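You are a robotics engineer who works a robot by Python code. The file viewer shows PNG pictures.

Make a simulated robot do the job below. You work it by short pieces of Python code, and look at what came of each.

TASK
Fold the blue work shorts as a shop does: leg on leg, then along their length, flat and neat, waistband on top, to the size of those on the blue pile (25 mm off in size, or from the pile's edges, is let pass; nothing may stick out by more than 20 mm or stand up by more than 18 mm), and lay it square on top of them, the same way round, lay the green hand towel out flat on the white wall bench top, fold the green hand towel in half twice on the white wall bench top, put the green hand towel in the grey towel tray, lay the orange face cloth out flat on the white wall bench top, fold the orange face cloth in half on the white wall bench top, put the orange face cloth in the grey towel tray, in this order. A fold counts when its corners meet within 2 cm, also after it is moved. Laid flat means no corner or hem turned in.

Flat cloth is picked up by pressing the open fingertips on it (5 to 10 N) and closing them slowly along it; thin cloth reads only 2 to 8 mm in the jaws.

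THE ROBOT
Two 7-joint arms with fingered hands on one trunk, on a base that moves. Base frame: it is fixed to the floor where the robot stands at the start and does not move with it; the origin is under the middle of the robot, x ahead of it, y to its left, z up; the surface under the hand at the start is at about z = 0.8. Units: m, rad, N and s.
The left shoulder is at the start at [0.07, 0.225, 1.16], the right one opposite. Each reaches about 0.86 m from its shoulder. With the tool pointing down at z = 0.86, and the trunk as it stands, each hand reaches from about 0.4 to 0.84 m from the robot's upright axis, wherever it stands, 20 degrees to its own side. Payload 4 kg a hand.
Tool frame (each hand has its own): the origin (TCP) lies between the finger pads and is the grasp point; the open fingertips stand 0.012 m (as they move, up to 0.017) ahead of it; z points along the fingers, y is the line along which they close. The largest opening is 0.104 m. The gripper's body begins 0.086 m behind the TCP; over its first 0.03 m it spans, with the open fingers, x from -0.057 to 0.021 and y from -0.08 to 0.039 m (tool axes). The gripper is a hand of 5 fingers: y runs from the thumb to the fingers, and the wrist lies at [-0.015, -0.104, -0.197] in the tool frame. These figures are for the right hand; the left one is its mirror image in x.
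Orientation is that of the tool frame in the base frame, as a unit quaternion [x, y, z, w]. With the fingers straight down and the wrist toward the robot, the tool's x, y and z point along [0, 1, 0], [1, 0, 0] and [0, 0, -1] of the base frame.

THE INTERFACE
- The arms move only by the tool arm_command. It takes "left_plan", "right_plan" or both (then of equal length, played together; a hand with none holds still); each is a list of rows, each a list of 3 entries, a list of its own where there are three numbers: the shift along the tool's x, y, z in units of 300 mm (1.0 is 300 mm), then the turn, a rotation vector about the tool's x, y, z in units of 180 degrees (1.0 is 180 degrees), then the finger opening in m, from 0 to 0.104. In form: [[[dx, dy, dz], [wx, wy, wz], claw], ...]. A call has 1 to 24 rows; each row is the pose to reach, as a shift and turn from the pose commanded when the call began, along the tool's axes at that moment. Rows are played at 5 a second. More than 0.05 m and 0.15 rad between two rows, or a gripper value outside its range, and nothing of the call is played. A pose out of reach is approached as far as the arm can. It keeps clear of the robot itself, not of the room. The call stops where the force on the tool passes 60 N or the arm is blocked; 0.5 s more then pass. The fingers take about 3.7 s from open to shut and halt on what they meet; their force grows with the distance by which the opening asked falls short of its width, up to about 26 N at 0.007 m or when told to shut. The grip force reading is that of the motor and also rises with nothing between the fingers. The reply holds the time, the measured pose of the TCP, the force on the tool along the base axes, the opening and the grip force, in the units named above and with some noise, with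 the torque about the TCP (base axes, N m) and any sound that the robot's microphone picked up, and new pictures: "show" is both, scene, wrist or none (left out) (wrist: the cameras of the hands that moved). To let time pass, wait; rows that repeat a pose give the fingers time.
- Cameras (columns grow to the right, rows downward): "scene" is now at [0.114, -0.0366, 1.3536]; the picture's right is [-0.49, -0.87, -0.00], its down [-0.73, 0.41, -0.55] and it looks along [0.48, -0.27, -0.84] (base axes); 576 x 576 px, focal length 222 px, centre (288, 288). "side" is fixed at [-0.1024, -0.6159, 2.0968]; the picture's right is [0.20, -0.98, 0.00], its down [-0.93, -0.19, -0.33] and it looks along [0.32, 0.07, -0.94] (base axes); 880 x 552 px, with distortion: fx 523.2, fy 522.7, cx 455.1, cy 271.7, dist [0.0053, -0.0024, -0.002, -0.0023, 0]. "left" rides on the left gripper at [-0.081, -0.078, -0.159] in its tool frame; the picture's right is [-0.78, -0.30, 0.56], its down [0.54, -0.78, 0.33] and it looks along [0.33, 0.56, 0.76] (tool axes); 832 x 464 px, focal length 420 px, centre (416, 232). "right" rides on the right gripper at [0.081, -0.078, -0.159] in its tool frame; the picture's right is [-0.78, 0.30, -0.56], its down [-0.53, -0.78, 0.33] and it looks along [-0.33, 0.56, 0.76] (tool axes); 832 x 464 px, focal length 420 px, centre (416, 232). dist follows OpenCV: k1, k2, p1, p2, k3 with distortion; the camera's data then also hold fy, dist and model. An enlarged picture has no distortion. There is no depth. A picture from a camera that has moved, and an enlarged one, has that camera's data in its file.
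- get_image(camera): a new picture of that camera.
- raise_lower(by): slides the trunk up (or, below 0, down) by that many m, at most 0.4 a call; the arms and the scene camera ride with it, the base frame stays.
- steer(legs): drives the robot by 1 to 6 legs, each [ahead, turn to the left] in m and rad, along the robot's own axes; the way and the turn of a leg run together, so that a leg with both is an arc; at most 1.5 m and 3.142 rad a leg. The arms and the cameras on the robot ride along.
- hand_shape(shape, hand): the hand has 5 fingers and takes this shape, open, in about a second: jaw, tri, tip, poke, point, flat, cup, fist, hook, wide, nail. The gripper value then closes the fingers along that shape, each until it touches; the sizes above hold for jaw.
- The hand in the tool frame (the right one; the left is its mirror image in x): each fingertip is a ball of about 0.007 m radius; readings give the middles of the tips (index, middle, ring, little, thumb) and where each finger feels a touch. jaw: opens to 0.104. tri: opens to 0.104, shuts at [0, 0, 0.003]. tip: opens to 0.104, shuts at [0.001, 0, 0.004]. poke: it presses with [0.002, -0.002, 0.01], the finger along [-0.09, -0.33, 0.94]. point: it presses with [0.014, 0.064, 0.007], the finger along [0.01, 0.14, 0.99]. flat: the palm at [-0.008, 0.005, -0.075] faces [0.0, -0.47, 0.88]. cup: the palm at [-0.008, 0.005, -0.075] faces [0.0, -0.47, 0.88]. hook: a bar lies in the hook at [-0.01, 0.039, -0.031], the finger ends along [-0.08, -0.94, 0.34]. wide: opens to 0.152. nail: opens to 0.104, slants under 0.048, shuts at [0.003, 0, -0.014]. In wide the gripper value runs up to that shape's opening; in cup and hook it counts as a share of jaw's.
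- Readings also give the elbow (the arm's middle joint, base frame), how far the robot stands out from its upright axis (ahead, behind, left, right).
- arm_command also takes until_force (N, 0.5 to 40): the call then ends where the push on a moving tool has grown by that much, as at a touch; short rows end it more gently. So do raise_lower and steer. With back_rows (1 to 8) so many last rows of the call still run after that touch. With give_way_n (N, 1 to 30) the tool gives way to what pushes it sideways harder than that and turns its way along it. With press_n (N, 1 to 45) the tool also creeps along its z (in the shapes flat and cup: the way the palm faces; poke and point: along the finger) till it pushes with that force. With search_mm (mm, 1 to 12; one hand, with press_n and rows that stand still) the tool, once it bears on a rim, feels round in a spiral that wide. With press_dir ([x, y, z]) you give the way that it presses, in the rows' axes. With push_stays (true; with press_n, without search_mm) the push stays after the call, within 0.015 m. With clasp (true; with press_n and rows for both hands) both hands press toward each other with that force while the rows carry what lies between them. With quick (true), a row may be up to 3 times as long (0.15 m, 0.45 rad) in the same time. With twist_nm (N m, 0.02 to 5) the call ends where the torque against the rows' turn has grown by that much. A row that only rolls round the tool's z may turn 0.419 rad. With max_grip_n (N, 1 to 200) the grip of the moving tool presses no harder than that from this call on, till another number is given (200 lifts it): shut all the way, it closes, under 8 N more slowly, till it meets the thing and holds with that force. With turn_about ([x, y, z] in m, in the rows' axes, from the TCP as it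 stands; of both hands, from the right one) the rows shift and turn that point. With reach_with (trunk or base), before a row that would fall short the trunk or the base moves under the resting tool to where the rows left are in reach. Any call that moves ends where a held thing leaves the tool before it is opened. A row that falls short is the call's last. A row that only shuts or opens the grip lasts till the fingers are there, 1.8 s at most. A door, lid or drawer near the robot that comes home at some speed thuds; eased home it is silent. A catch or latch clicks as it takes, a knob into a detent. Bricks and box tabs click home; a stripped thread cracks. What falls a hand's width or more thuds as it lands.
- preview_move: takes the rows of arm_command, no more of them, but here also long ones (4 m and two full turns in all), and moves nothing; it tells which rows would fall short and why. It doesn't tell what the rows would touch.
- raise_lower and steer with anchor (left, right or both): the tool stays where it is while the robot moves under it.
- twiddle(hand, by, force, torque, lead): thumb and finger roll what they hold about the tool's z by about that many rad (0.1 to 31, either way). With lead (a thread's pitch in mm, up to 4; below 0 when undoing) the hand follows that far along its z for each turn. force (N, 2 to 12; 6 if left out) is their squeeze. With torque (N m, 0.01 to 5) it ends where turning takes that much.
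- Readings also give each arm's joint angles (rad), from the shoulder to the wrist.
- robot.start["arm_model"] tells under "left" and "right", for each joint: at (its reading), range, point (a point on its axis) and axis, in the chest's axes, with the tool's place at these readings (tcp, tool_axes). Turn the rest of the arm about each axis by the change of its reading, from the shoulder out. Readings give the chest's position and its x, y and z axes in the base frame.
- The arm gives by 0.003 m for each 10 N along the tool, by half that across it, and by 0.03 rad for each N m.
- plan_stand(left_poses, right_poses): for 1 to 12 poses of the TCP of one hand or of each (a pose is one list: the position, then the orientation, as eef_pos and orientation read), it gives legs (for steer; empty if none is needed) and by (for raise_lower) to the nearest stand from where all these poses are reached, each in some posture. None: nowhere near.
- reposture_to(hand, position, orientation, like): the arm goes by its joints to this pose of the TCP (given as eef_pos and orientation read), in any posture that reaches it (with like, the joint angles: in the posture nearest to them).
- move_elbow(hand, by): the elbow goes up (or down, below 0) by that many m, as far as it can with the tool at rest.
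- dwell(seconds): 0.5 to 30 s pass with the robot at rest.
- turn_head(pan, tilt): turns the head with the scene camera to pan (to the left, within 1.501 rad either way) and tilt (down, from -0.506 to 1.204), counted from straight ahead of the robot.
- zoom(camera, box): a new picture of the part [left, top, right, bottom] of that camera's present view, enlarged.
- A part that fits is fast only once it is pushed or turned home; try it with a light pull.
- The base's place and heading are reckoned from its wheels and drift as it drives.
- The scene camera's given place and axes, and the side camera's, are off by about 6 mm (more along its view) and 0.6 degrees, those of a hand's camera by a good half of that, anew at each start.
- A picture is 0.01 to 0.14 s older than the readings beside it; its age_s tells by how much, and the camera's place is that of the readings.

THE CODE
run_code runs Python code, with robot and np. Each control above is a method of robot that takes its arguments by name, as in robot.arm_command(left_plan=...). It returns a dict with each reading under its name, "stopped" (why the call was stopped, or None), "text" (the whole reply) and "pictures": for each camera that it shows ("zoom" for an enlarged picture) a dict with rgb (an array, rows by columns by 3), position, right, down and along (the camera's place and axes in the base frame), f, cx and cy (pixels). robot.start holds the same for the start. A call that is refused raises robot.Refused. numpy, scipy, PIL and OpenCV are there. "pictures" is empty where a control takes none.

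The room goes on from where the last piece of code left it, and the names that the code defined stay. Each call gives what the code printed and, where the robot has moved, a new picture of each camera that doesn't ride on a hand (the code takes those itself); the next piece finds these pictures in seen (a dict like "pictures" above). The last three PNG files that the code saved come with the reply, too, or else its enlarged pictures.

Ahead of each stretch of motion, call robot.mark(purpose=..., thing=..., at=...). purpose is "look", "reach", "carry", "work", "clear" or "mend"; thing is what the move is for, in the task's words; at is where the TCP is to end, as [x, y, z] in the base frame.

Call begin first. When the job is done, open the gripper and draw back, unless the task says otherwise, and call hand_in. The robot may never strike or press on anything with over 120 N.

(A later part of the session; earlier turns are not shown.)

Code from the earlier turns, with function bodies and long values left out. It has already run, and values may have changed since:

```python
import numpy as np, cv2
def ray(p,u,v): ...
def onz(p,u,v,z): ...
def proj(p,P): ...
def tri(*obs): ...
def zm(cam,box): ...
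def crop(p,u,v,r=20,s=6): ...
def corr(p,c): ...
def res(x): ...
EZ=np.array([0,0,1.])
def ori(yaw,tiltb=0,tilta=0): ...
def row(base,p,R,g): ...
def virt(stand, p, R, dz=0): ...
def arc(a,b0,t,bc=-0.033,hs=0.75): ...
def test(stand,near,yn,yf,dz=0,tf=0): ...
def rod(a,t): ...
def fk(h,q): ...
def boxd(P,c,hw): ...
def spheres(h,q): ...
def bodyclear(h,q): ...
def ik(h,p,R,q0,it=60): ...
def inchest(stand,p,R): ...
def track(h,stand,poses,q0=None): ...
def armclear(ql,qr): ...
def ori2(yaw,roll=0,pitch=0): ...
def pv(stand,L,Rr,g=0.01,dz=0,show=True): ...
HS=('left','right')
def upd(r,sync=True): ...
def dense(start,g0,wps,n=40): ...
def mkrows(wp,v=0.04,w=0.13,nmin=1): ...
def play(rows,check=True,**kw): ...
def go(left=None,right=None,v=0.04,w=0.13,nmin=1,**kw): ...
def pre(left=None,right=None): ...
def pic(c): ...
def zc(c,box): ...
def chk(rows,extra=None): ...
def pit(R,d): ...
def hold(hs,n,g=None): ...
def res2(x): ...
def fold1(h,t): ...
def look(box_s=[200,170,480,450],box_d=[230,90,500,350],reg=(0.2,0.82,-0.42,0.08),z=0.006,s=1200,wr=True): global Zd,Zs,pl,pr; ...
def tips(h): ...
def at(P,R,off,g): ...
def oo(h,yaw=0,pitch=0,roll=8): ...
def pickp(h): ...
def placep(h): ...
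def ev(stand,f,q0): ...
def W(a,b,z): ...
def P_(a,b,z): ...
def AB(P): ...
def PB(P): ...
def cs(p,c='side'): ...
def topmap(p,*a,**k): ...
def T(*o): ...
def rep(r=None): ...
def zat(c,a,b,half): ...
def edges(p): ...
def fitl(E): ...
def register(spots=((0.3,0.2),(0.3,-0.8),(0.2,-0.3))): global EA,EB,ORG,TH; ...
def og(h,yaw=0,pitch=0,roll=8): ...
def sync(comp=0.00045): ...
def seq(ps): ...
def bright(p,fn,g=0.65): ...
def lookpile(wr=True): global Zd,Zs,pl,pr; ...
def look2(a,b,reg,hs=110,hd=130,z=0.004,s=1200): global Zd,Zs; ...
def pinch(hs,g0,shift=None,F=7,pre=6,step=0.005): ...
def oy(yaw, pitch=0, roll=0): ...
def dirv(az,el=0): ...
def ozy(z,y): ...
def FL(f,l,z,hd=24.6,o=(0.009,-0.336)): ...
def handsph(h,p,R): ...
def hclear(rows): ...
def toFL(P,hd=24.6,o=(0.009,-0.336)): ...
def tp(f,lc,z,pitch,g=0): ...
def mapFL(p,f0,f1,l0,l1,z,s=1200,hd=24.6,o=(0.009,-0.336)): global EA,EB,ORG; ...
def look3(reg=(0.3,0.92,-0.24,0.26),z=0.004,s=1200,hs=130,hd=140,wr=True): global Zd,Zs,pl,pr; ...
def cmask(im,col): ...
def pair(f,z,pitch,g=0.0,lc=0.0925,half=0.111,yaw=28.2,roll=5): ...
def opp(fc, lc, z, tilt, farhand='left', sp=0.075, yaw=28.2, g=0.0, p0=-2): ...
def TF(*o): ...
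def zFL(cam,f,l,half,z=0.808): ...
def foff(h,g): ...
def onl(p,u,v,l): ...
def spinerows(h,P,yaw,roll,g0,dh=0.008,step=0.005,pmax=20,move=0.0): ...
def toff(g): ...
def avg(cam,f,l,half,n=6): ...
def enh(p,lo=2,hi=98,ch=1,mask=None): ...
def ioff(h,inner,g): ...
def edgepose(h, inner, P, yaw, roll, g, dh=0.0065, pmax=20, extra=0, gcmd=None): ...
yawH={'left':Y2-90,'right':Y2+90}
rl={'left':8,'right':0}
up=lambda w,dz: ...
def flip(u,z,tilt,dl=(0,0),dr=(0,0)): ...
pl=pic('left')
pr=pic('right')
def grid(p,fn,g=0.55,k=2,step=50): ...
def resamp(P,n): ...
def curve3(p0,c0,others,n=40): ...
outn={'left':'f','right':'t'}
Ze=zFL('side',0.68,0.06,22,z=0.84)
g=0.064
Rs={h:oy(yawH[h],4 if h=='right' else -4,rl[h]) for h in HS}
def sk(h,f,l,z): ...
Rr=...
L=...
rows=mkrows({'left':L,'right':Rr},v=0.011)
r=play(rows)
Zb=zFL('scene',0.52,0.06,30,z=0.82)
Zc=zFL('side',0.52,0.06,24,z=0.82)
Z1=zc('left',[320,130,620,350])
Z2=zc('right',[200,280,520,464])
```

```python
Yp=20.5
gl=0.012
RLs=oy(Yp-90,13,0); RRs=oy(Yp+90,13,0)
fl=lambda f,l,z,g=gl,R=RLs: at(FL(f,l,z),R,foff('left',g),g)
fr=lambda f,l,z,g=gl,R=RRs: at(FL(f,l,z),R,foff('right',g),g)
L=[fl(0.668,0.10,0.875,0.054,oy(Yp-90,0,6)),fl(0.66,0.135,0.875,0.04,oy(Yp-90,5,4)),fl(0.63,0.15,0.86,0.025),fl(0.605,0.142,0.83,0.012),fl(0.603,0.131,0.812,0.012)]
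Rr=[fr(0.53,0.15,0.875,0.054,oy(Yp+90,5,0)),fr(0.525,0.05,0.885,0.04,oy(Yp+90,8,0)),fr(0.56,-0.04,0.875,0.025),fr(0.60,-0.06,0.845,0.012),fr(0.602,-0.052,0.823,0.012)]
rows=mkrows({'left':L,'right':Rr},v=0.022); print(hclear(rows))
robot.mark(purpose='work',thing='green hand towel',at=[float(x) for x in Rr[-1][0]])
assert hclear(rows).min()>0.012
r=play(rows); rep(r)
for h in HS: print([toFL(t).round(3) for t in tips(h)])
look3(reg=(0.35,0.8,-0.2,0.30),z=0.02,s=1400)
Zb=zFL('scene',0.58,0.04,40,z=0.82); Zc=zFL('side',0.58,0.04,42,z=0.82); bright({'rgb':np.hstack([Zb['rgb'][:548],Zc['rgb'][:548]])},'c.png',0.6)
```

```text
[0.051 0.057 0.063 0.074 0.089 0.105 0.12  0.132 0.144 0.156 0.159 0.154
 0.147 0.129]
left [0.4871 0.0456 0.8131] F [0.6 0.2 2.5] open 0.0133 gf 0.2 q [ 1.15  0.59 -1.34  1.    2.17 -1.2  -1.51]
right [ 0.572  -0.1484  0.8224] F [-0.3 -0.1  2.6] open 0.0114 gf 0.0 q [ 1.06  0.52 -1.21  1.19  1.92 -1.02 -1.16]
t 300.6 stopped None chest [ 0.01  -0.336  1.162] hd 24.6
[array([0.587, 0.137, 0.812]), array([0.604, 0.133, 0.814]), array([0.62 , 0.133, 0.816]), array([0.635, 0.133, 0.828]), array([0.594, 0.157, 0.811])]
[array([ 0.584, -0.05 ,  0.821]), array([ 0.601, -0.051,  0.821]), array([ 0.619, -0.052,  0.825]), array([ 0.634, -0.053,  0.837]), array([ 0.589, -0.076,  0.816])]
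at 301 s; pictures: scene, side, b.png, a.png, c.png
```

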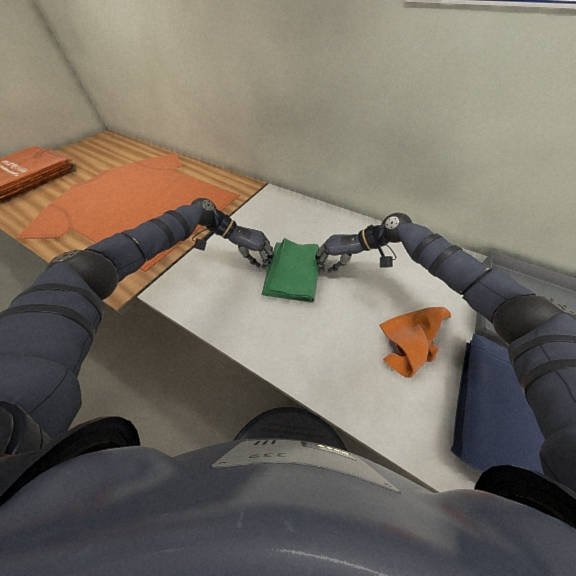

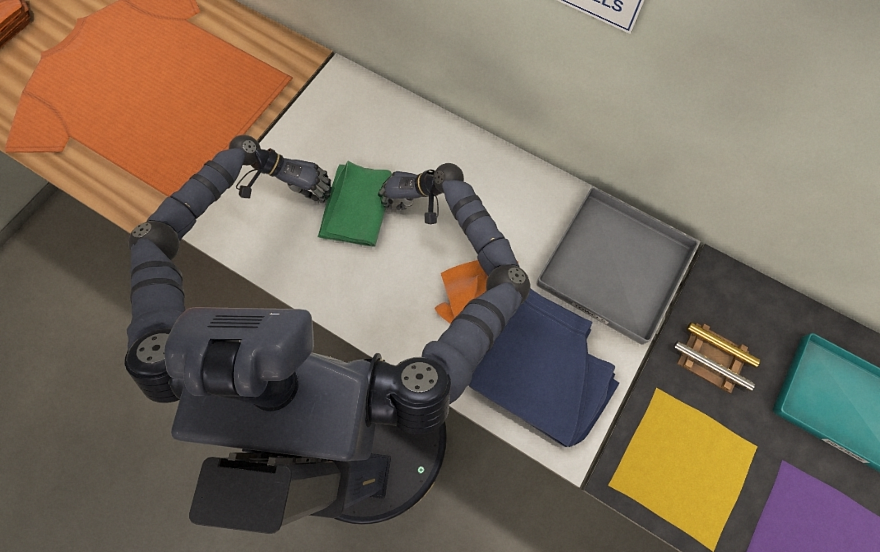

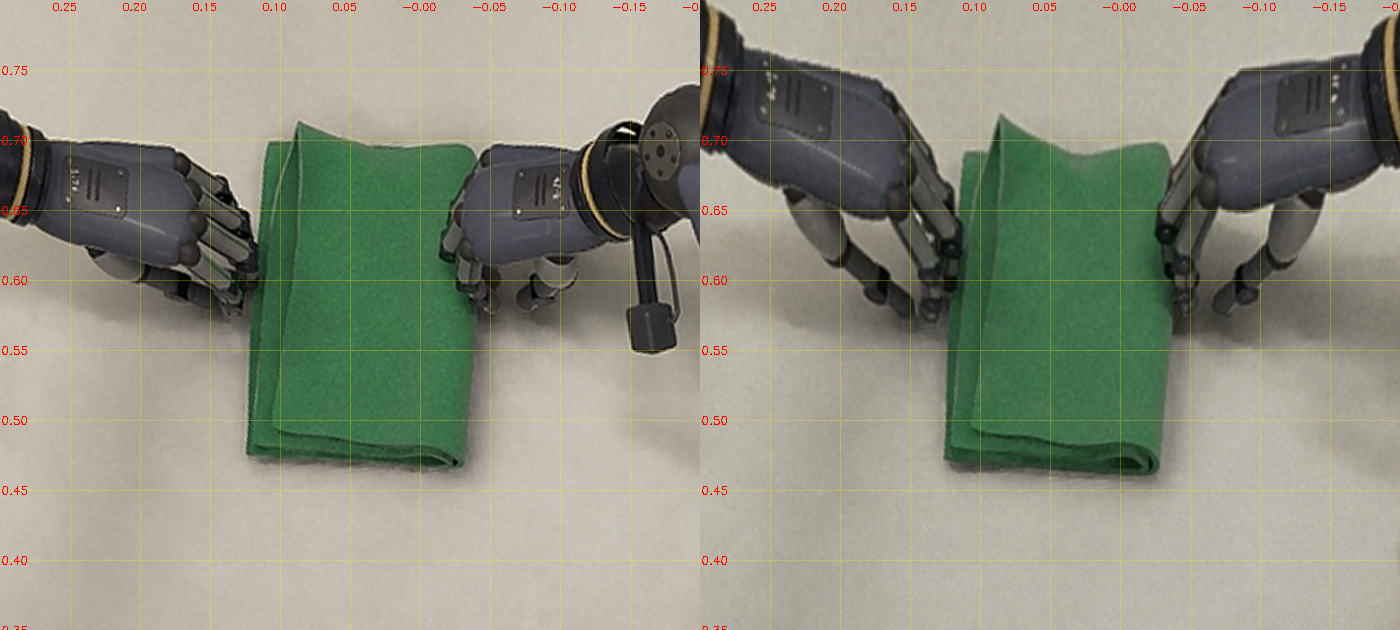

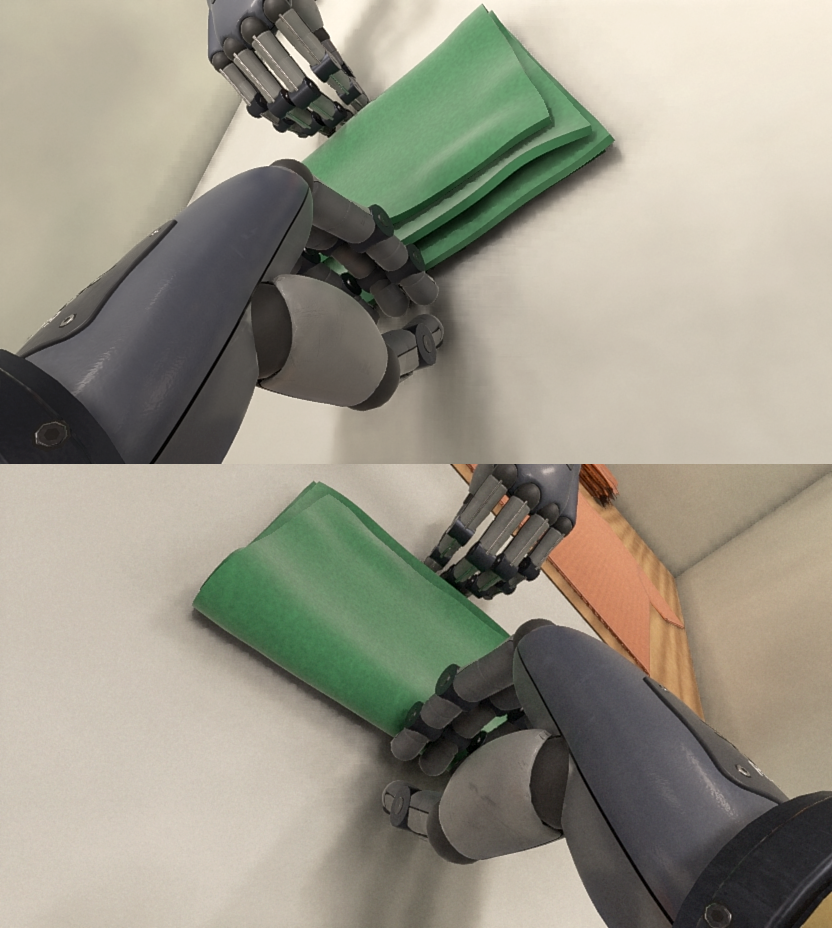

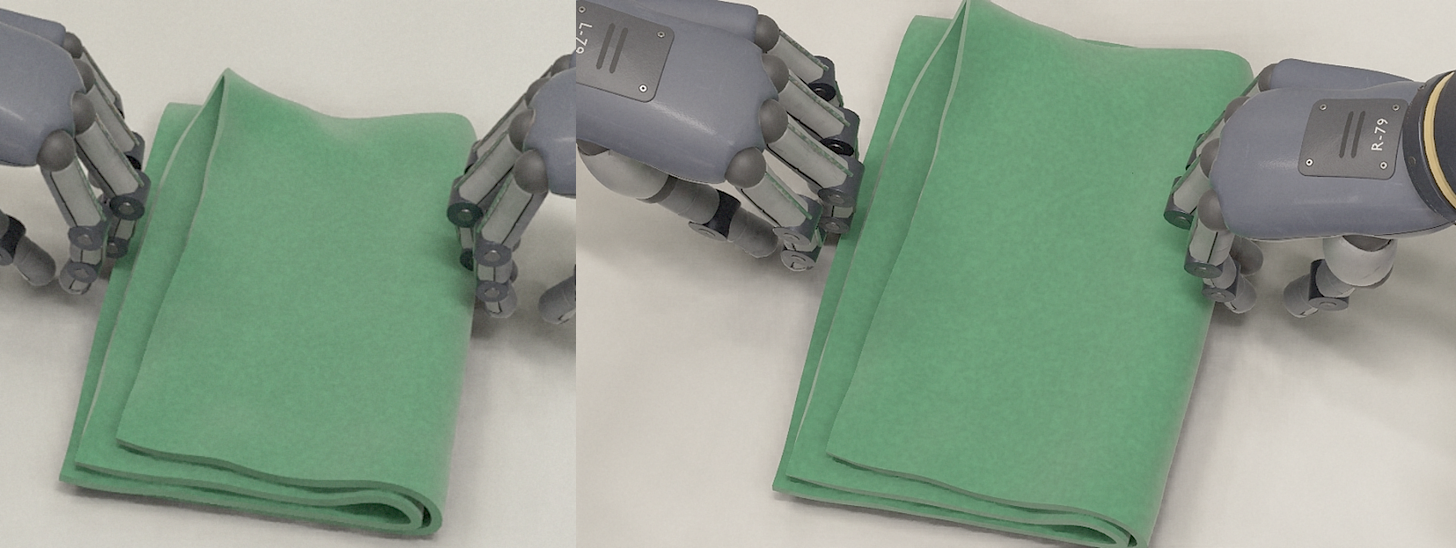

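```python
Z1=zc('left',[500,70,640,190]); bright(Z1,'a.png',0.5)
Z2=zFL('scene',0.49,0.11,12,z=0.815); bright(Z2,'b.png',0.6)
Z3=zFL('side',0.70,0.09,12,z=0.83); Z4=zFL('scene',0.70,0.09,12,z=0.83); bright({'rgb':np.hstack([Z4['rgb'][:548],Z3['rgb'][:548]])},'c.png',0.6)
```

```text
at 301 s; pictures: a.png, b.png, c.png
```

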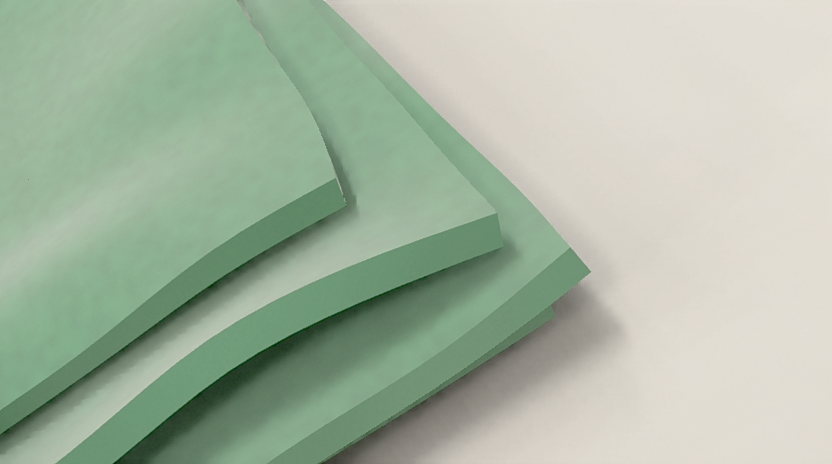

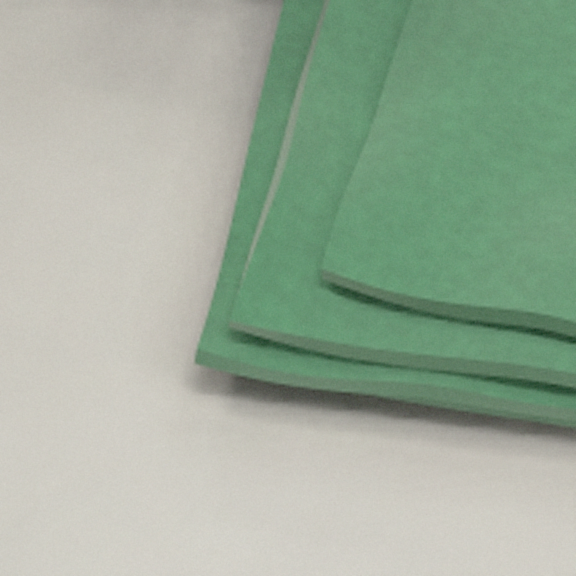

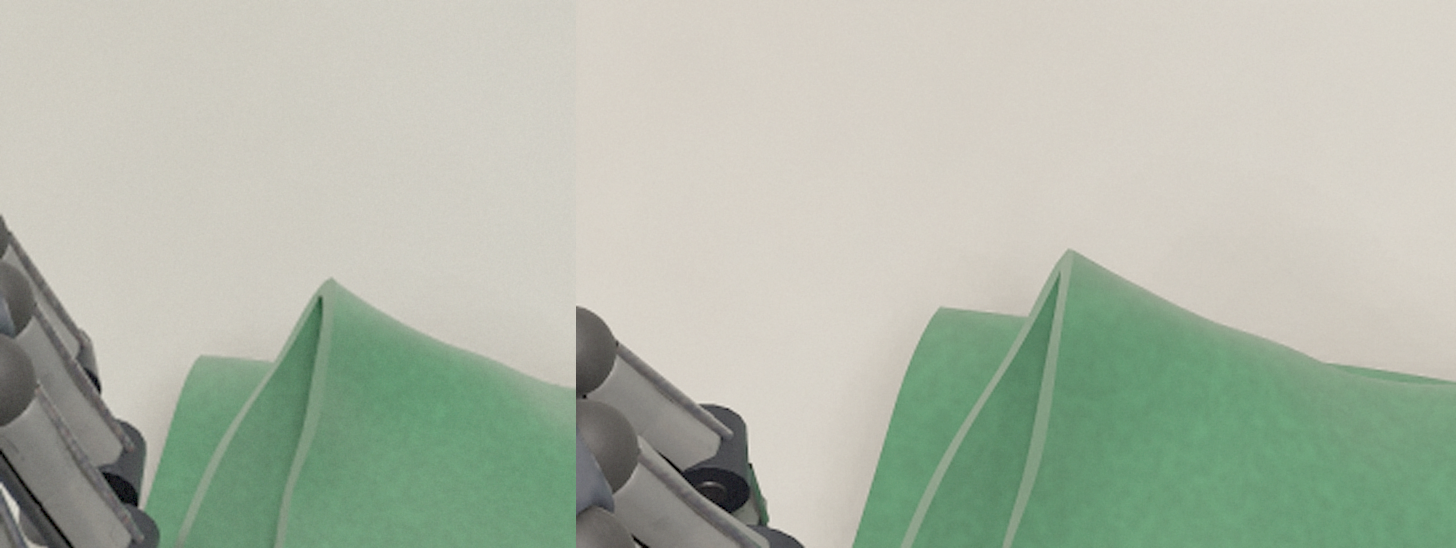

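```python
a=TF((Z2,198,357),(Z1,580,259)); b=TF((Z2,230,327),(Z1,499,229)); c=TF((Z2,323,276),(Z1,340,191))
print('Aout',toFL(onz(Z1,554,318,a[2]-0.0095)).round(4))
print('far',end=' ');TF((Z4,200,355),(Z3,940-576,308));TF((Z4,330,280),(Z3,1070-576,251))
rows=mkrows({'left':[fl(0.603,0.127,0.812)],'right':[fr(0.603,-0.028,0.830)]},v=0.005)
r=play(rows); rep(r)
def stackview():
    global Z1,Z2,Zb,Zc,pl,pr
    pl=pic('left'); pr=pic('right')
    Z1=zc('left',[500,70,640,190]); Z2=zFL('scene',0.49,0.11,12,z=0.815)
    bright({'rgb':np.hstack([Z1['rgb'],Z2['rgb'][:464]])},'a.png',0.5)
    Zb=zFL('scene',0.58,0.04,40,z=0.82); Zc=zFL('side',0.58,0.04,46,z=0.82); bright({'rgb':np.hstack([Zb['rgb'][:548],Zc['rgb'][:548]])},'c.png',0.6)
    bright({'rgb':np.vstack([pl['rgb'],pr['rgb']])},'b.png',0.8)
stackview()
```

```text
[0.4818 0.1269 0.8082] [0.0014 0.0014]
[0.486  0.121  0.8132] [0.0017 0.0017]
[0.4957 0.1048 0.8183] [0.0017 0.0017]
Aout [0.4869 0.1216 0.7987]
far [0.7071 0.1122 0.805 ] [0.0005 0.0005]
[0.7073 0.0831 0.8296] [0.0001 0.0001]
left [0.4886 0.0422 0.8166] F [0.6 0.9 5.8] open 0.0118 gf 0.2 q [ 1.15  0.58 -1.34  1.01  2.16 -1.19 -1.49]
right [ 0.5627 -0.1268  0.8308] F [ 0.5 -1.7 -0.1] open 0.0125 gf 0.2 q [ 1.09  0.48 -1.24  1.19  1.91 -0.99 -1.11]
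t 302.3 stopped None chest [ 0.009 -0.336  1.162] hd 24.6
at 302 s; pictures: scene, side, a.png, c.png, b.png
```

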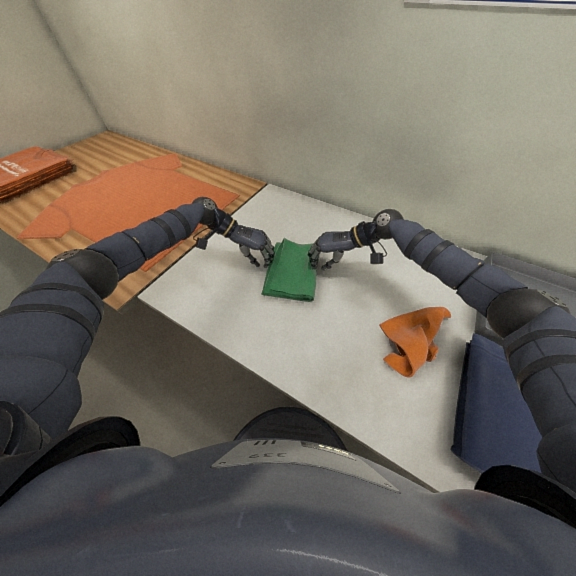

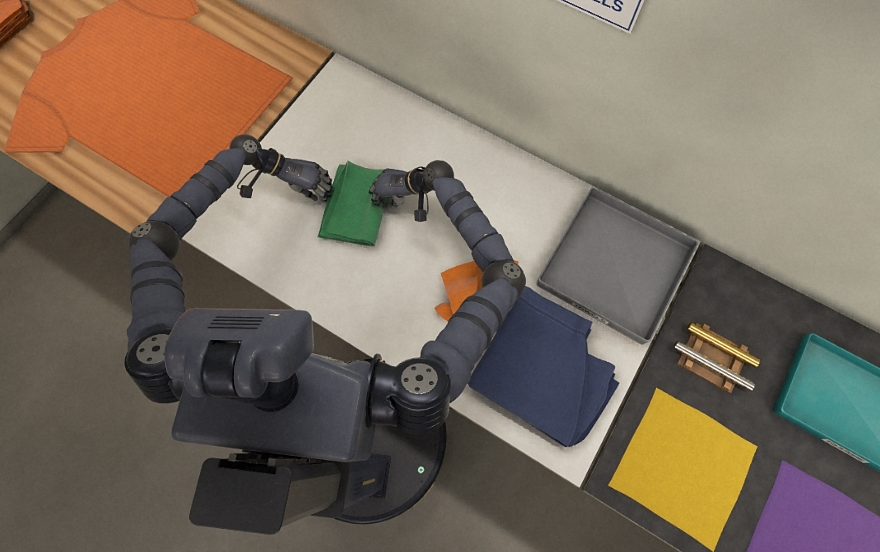

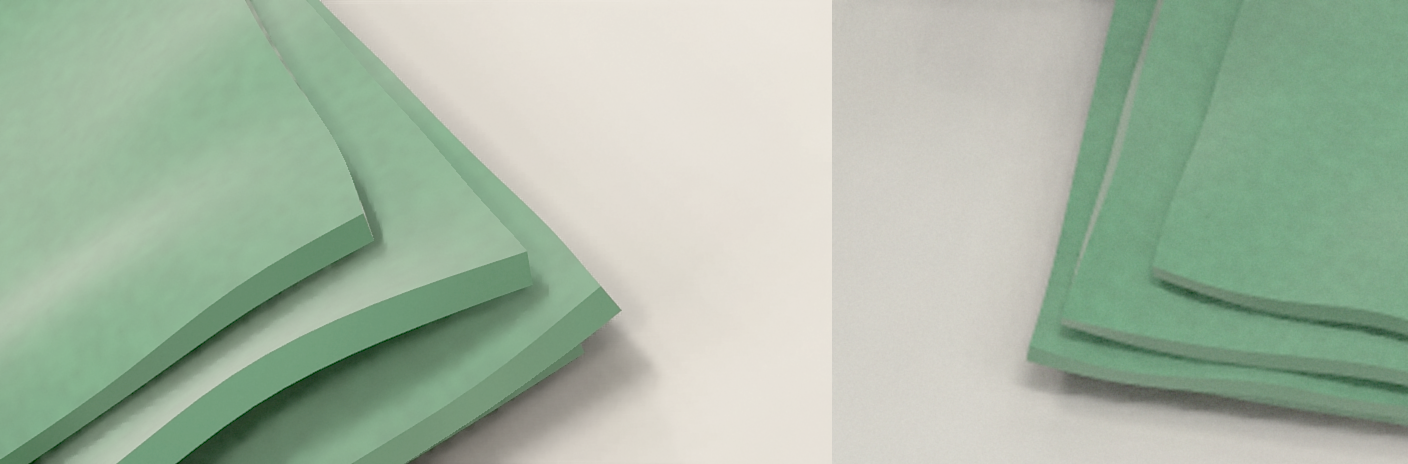

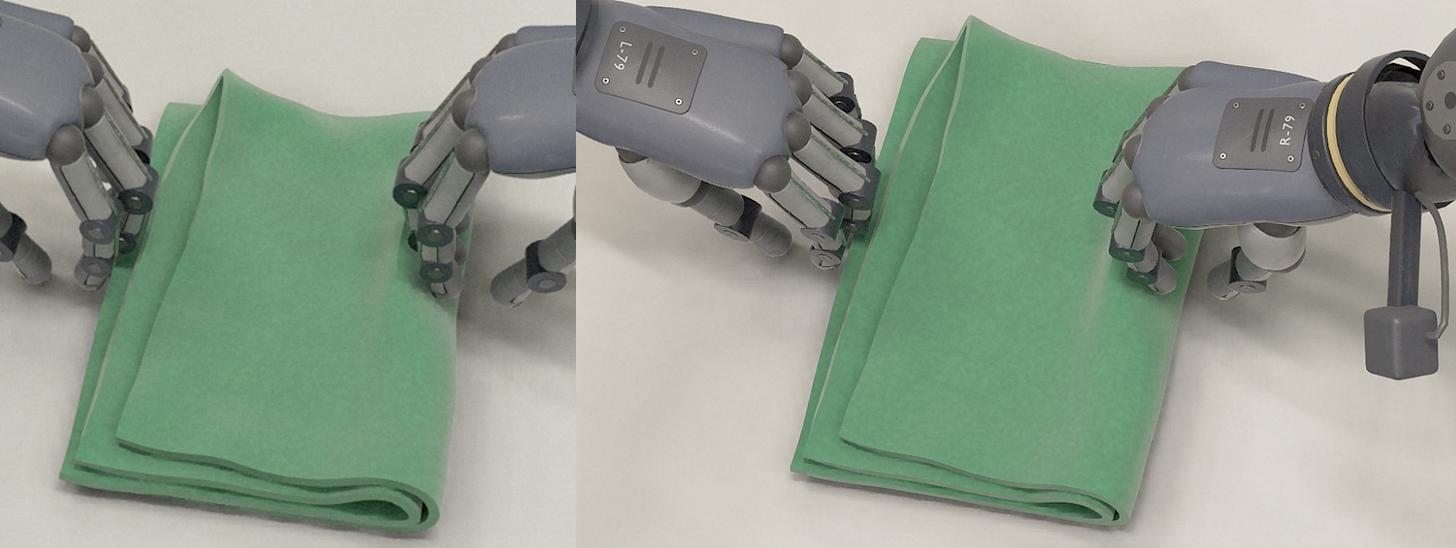

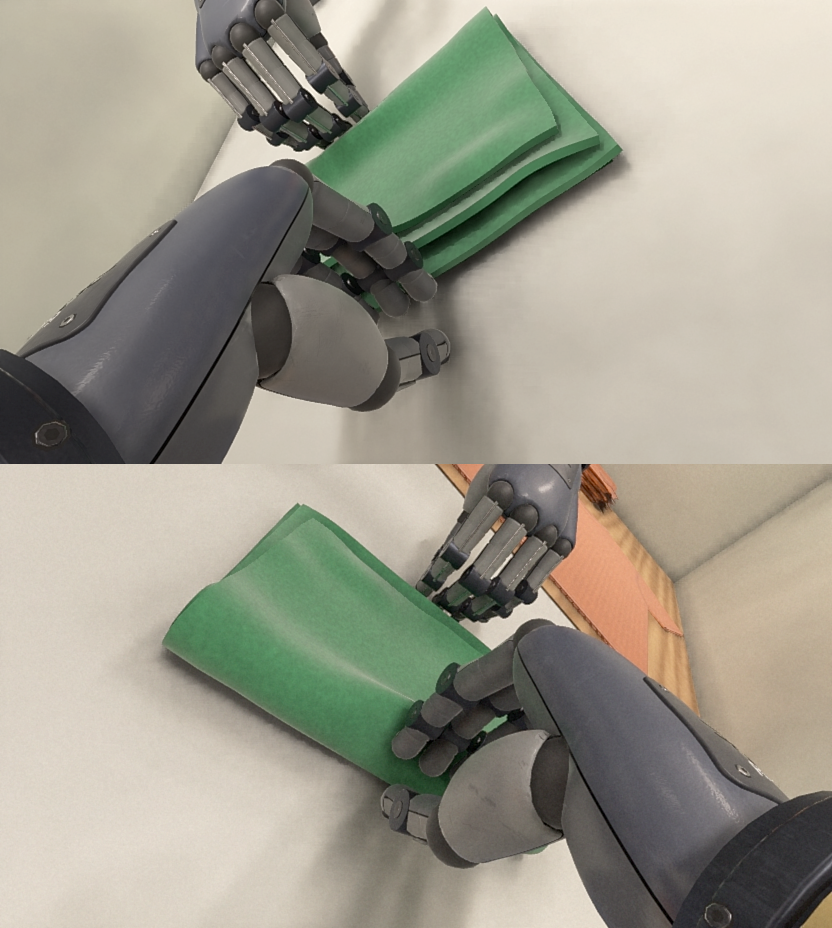

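```python
Y3=20.5; yawH={'left':Y3-90,'right':Y3+90}; inn={'left':'f','right':'t'}; rl={'left':6,'right':0}
Pu={'right':FL(0.532,0.079,0.8335),'left':FL(0.674,0.066,0.847)}; G3={'right':0.044,'left':0.047}; dh0={'right':0.0145,'left':0.024}
pg={h:edgepose(h,inn[h],Pu[h],yawH[h],rl[h],G3[h],dh=dh0[h],pmax=35) for h in HS}
L=[fl(0.606,0.14,0.84,0.02),fl(0.645,0.125,0.875,0.035),up(pg['left'],0.028),up(pg['left'],0.0)]
Rr=[fr(0.595,-0.035,0.86,0.02),fr(0.545,0.04,0.88,0.035,oy(Y3+90,0,0)),up(pg['right'],0.035),up(pg['right'],0.0)]
rows=mkrows({'left':L,'right':Rr},v=0.022); print(hclear(rows))
assert hclear(rows).min()>0.012
robot.mark(purpose='mend',thing='green hand towel',at=[float(x) for x in Rr[-1][0]])
r=play(rows); rep(r)
for h in HS: print([toFL(t).round(3) for t in tips(h)])
pl=pic('left'); pr=pic('right'); bright({'rgb':np.vstack([pl['rgb'],pr['rgb']])},'b.png',0.7)
Zb=zFL('scene',0.55,0.07,34,z=0.82); Zc=zFL('side',0.58,0.06,40,z=0.82); bright({'rgb':np.hstack([Zb['rgb'][:548],Zc['rgb'][:548]])},'c.png',0.6)
```

```text
[0.125 0.125 0.112 0.1   0.09  0.079 0.063 0.049 0.043 0.046 0.043 0.043]
left [0.5731 0.0313 0.8368] F [ 1.4  1.1 -0.4] open 0.0445 gf 0.1 q [ 1.19  0.29 -1.18  0.47  2.26 -1.32 -1.78]
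right [ 0.4492 -0.0138  0.8292] F [-1.4  0.4  1.9] open 0.0437 gf 0.0 q [ 1.32  0.04 -1.56  1.13  1.52 -1.08 -0.44]
t 305.8 stopped None chest [ 0.009 -0.336  1.162] hd 24.6
[array([0.659, 0.07 , 0.845]), array([0.676, 0.07 , 0.846]), array([0.691, 0.07 , 0.852]), array([0.706, 0.072, 0.865]), array([0.669, 0.126, 0.821])]
[array([0.53 , 0.136, 0.82 ]), array([0.547, 0.136, 0.819]), array([0.564, 0.135, 0.821]), array([0.579, 0.141, 0.833]), array([0.532, 0.08 , 0.833])]
at 306 s; pictures: scene, side, b.png, c.png
```

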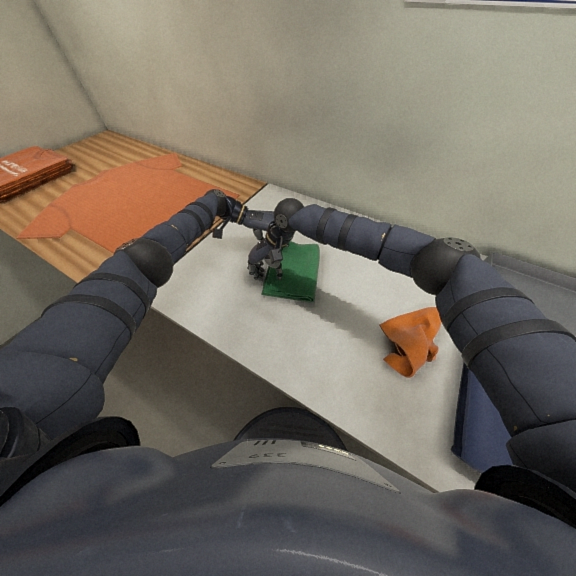

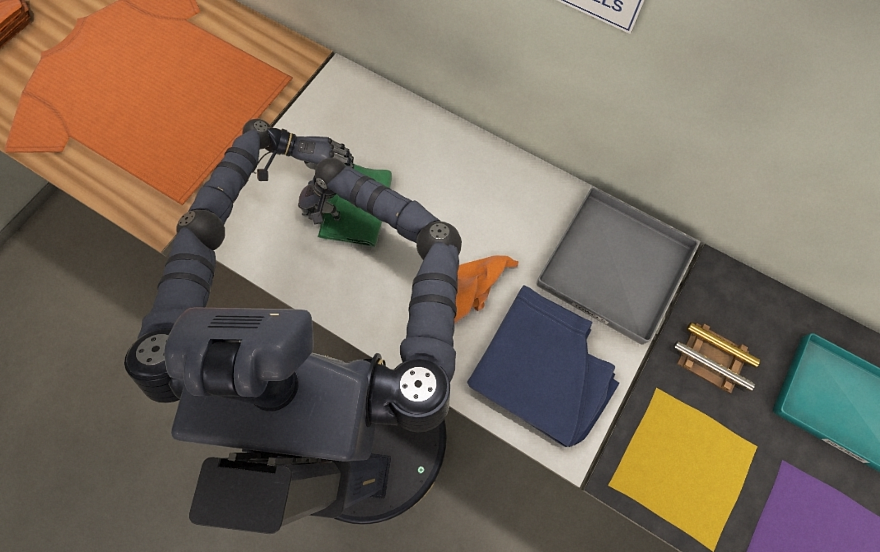

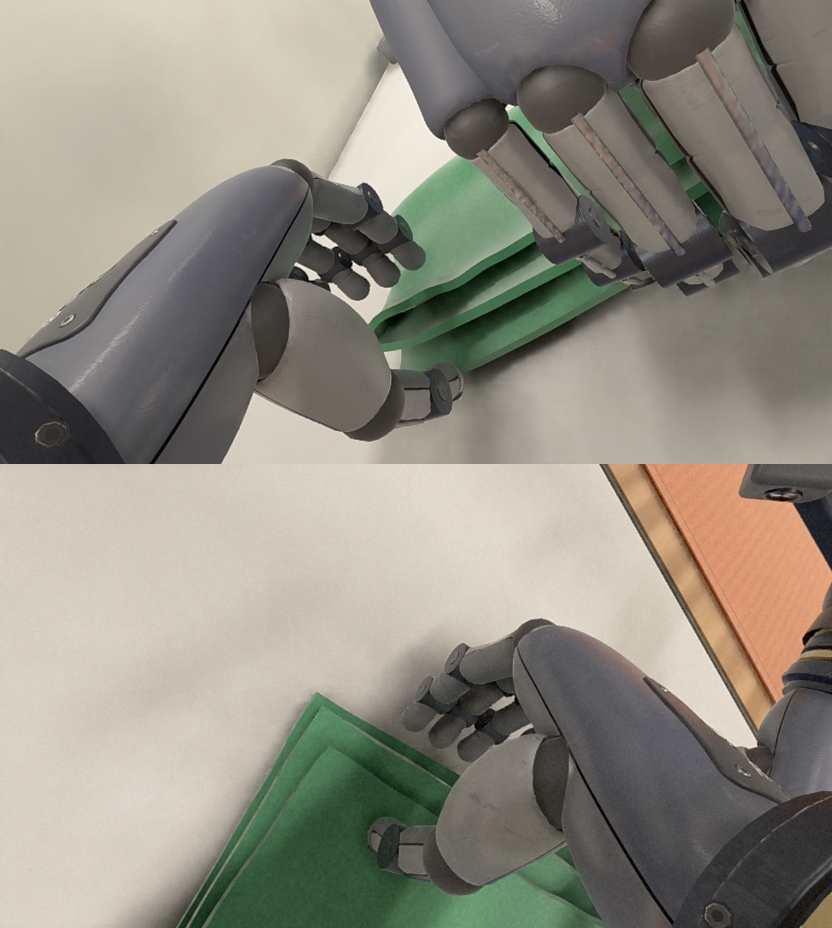

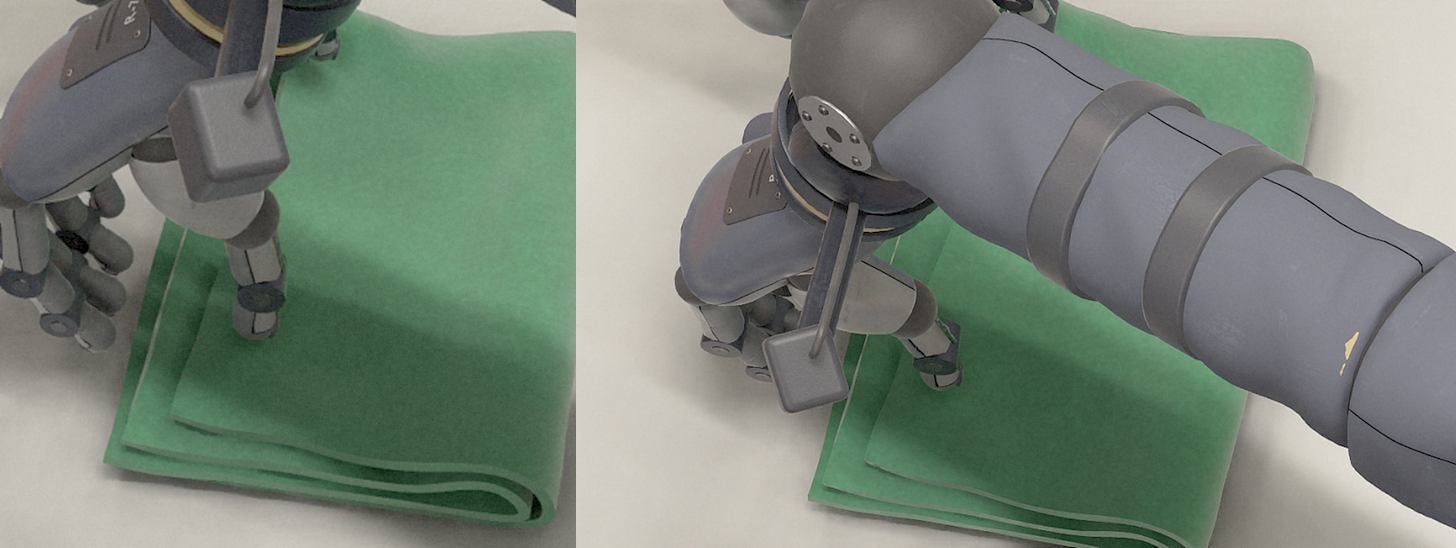

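```python
Pu['right']=Pu['right']-EZ*0.0025
def cl(h,s):
    g=G3[h]*(1-s); dh={'right':0.0145-0.005*s**2,'left':0.024-0.013*s}[h]
    return edgepose(h,inn[h],Pu[h]+EZ*(-0.003*s if h=='left' else 0),yawH[h],rl[h],g+0.004*s,dh=dh,pmax=30,gcmd=g)
rows={h:[cl(h,s) for s in np.linspace(0,0.66,8)] for h in HS}
r=play(rows); rep(r)
for h in HS: print([toFL(t).round(3) for t in tips(h)])
pl=pic('left'); pr=pic('right'); bright({'rgb':np.vstack([pl['rgb'],pr['rgb']])},'b.png',0.6)
Zb=zFL('scene',0.53,0.09,22,z=0.82); Zc=zFL('side',0.53,0.08,22,z=0.82); bright({'rgb':np.hstack([Zb['rgb'][:548],Zc['rgb'][:548]])},'c.png',0.5)
```

```text
left [0.5784 0.0183 0.8394] F [0.6 1.5 0.2] open 0.0175 gf 0.1 q [ 1.18  0.22 -1.13  0.34  2.31 -1.38 -1.85]
right [ 0.4541 -0.0263  0.8282] F [-1.7  0.6 -0.5] open 0.011 gf 5.3 q [ 1.35  0.   -1.59  1.1   1.51 -1.17 -0.42]
t 307.9 stopped None chest [ 0.009 -0.336  1.162] hd 24.6
[array([0.658, 0.071, 0.843]), array([0.675, 0.069, 0.845]), array([0.692, 0.071, 0.848]), array([0.706, 0.076, 0.862]), array([0.666, 0.093, 0.832])]
[array([0.529, 0.107, 0.82 ]), array([0.545, 0.105, 0.822]), array([0.563, 0.102, 0.826]), array([0.577, 0.108, 0.835]), array([0.532, 0.095, 0.83 ])]
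at 309 s; pictures: scene, side, b.png, c.png
```

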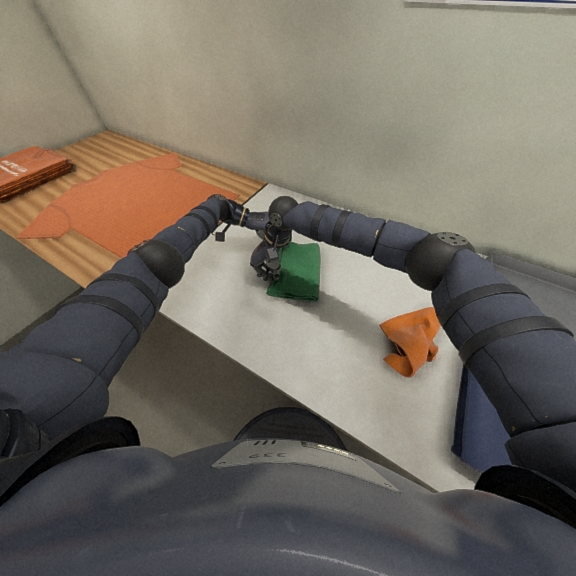

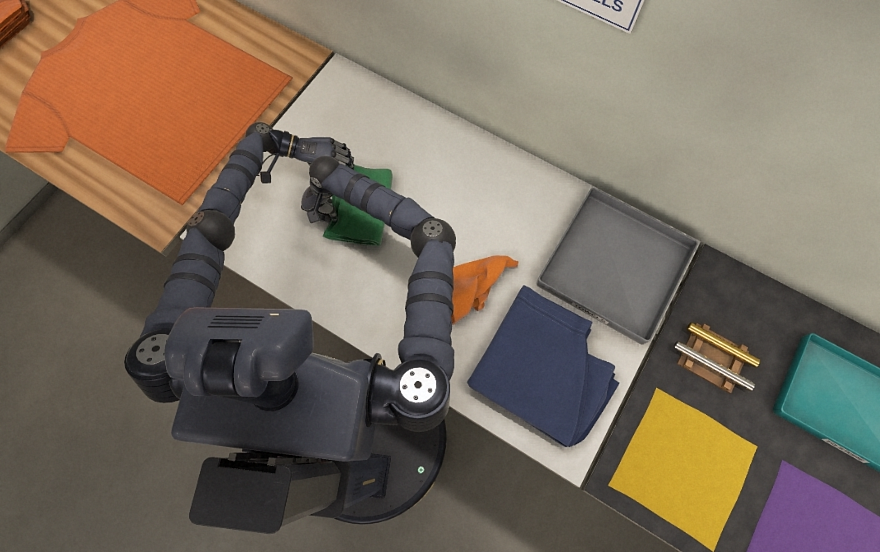

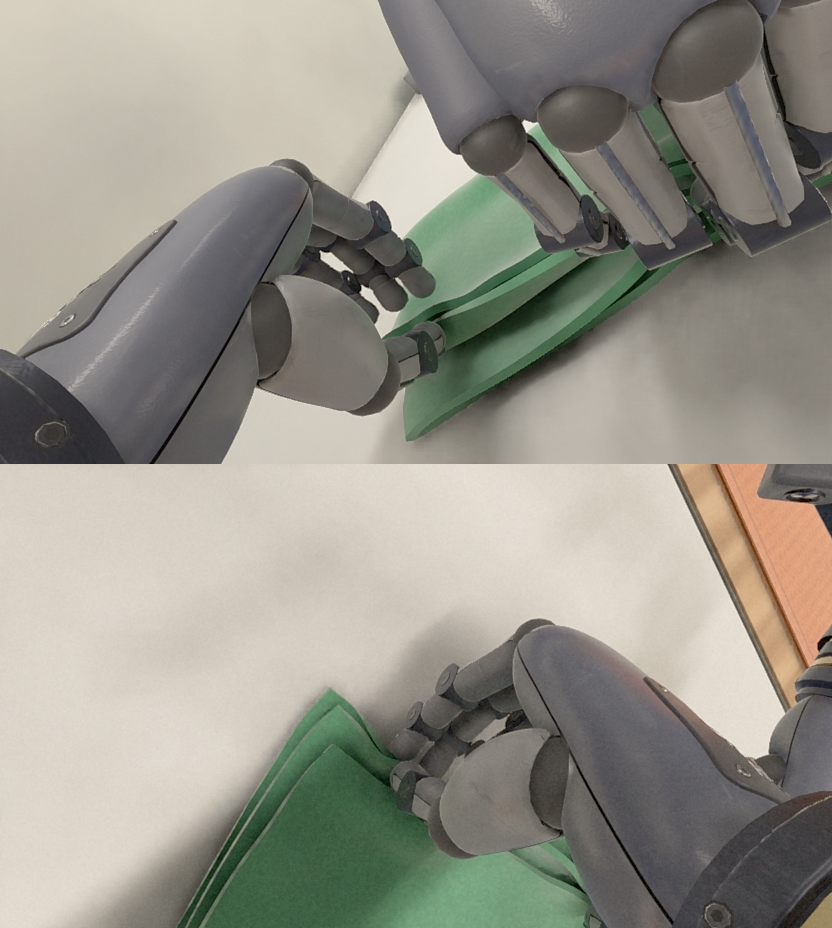

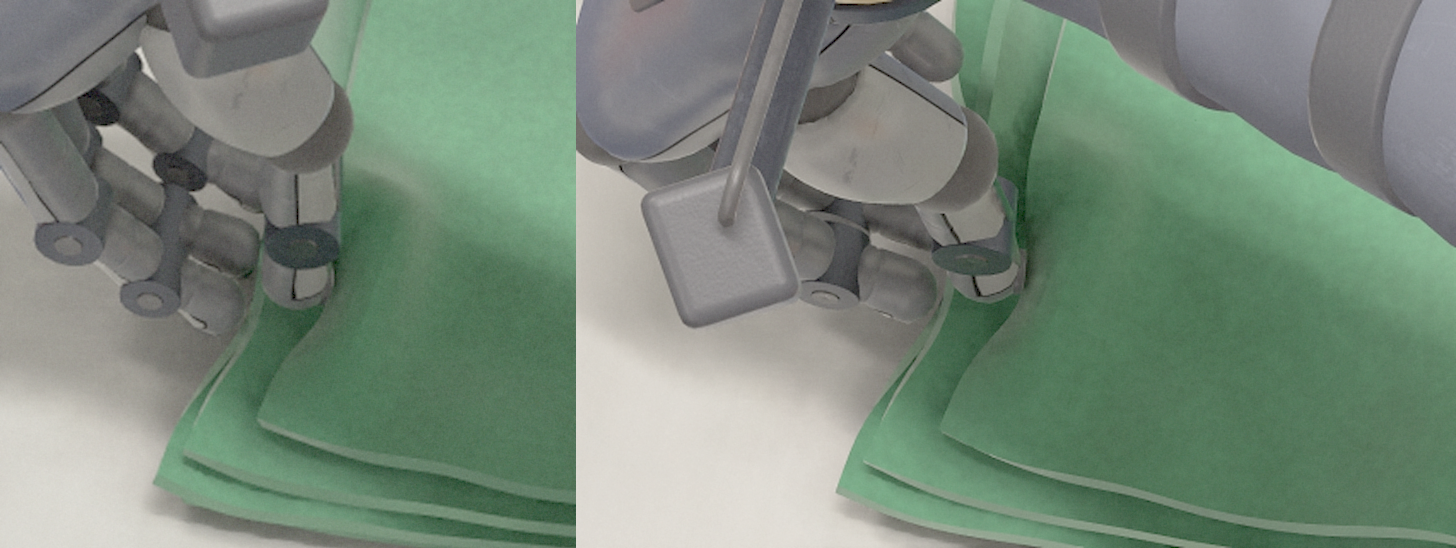

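```python
L=[cl('left',s) for s in (0.75,0.85,0.95,1,1,1)]
L=[(p-dirv(Y3+90)*0.003,R,g) for p,R,g in L]
pR,RR,_=edgepose('right','t',FL(0.535,0.092,0.843),yawH['right'],0,0.040,dh=0.0145,pmax=35)
Rr=mkrows({'right':[(pR,RR,0.040)]},nmin=6)['right']
rows={'left':L,'right':Rr}
p,R,_=L[-1]
for k in range(1,5): rows['left'].append((p+EZ*0.01*k-dirv(Y3+90)*0.002*k,R,0)); rows['right'].append((pR+EZ*0.003*k,RR,0.044))
print(hclear(rows))
r=play(rows); rep(r)
for h in HS: print([toFL(t).round(3) for t in tips(h)])
pl=pic('left'); pr=pic('right'); bright({'rgb':np.vstack([pl['rgb'],pr['rgb']])},'b.png',0.6)
Zb=zFL('scene',0.55,0.06,30,z=0.82); Zc=zFL('side',0.55,0.06,30,z=0.82); bright({'rgb':np.hstack([Zb['rgb'][:548],Zc['rgb'][:548]])},'c.png',0.5)
```

```text
[0.038 0.037 0.036 0.035 0.035 0.034 0.033 0.032 0.031 0.031]
left [0.5836 0.0046 0.8801] F [ 0.9  1.  -0.6] open 0.0 gf 15.1 q [ 1.2   0.32 -1.18  0.59  2.34 -1.28 -1.7 ]
right [ 0.4468 -0.0028  0.8512] F [-0.3 -0.2 -1.4] open 0.0426 gf 0.1 q [ 1.36 -0.01 -1.55  1.1   1.55 -1.13 -0.44]
t 311.0 stopped None chest [ 0.009 -0.336  1.162] hd 24.6
[array([0.657, 0.064, 0.877]), array([0.676, 0.066, 0.879]), array([0.692, 0.067, 0.884]), array([0.706, 0.071, 0.897]), array([0.665, 0.072, 0.876])]
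[array([0.534, 0.148, 0.841]), array([0.55 , 0.148, 0.84 ]), array([0.566, 0.148, 0.844]), array([0.582, 0.151, 0.856]), array([0.535, 0.091, 0.856])]
at 312 s; pictures: scene, side, b.png, c.png
```

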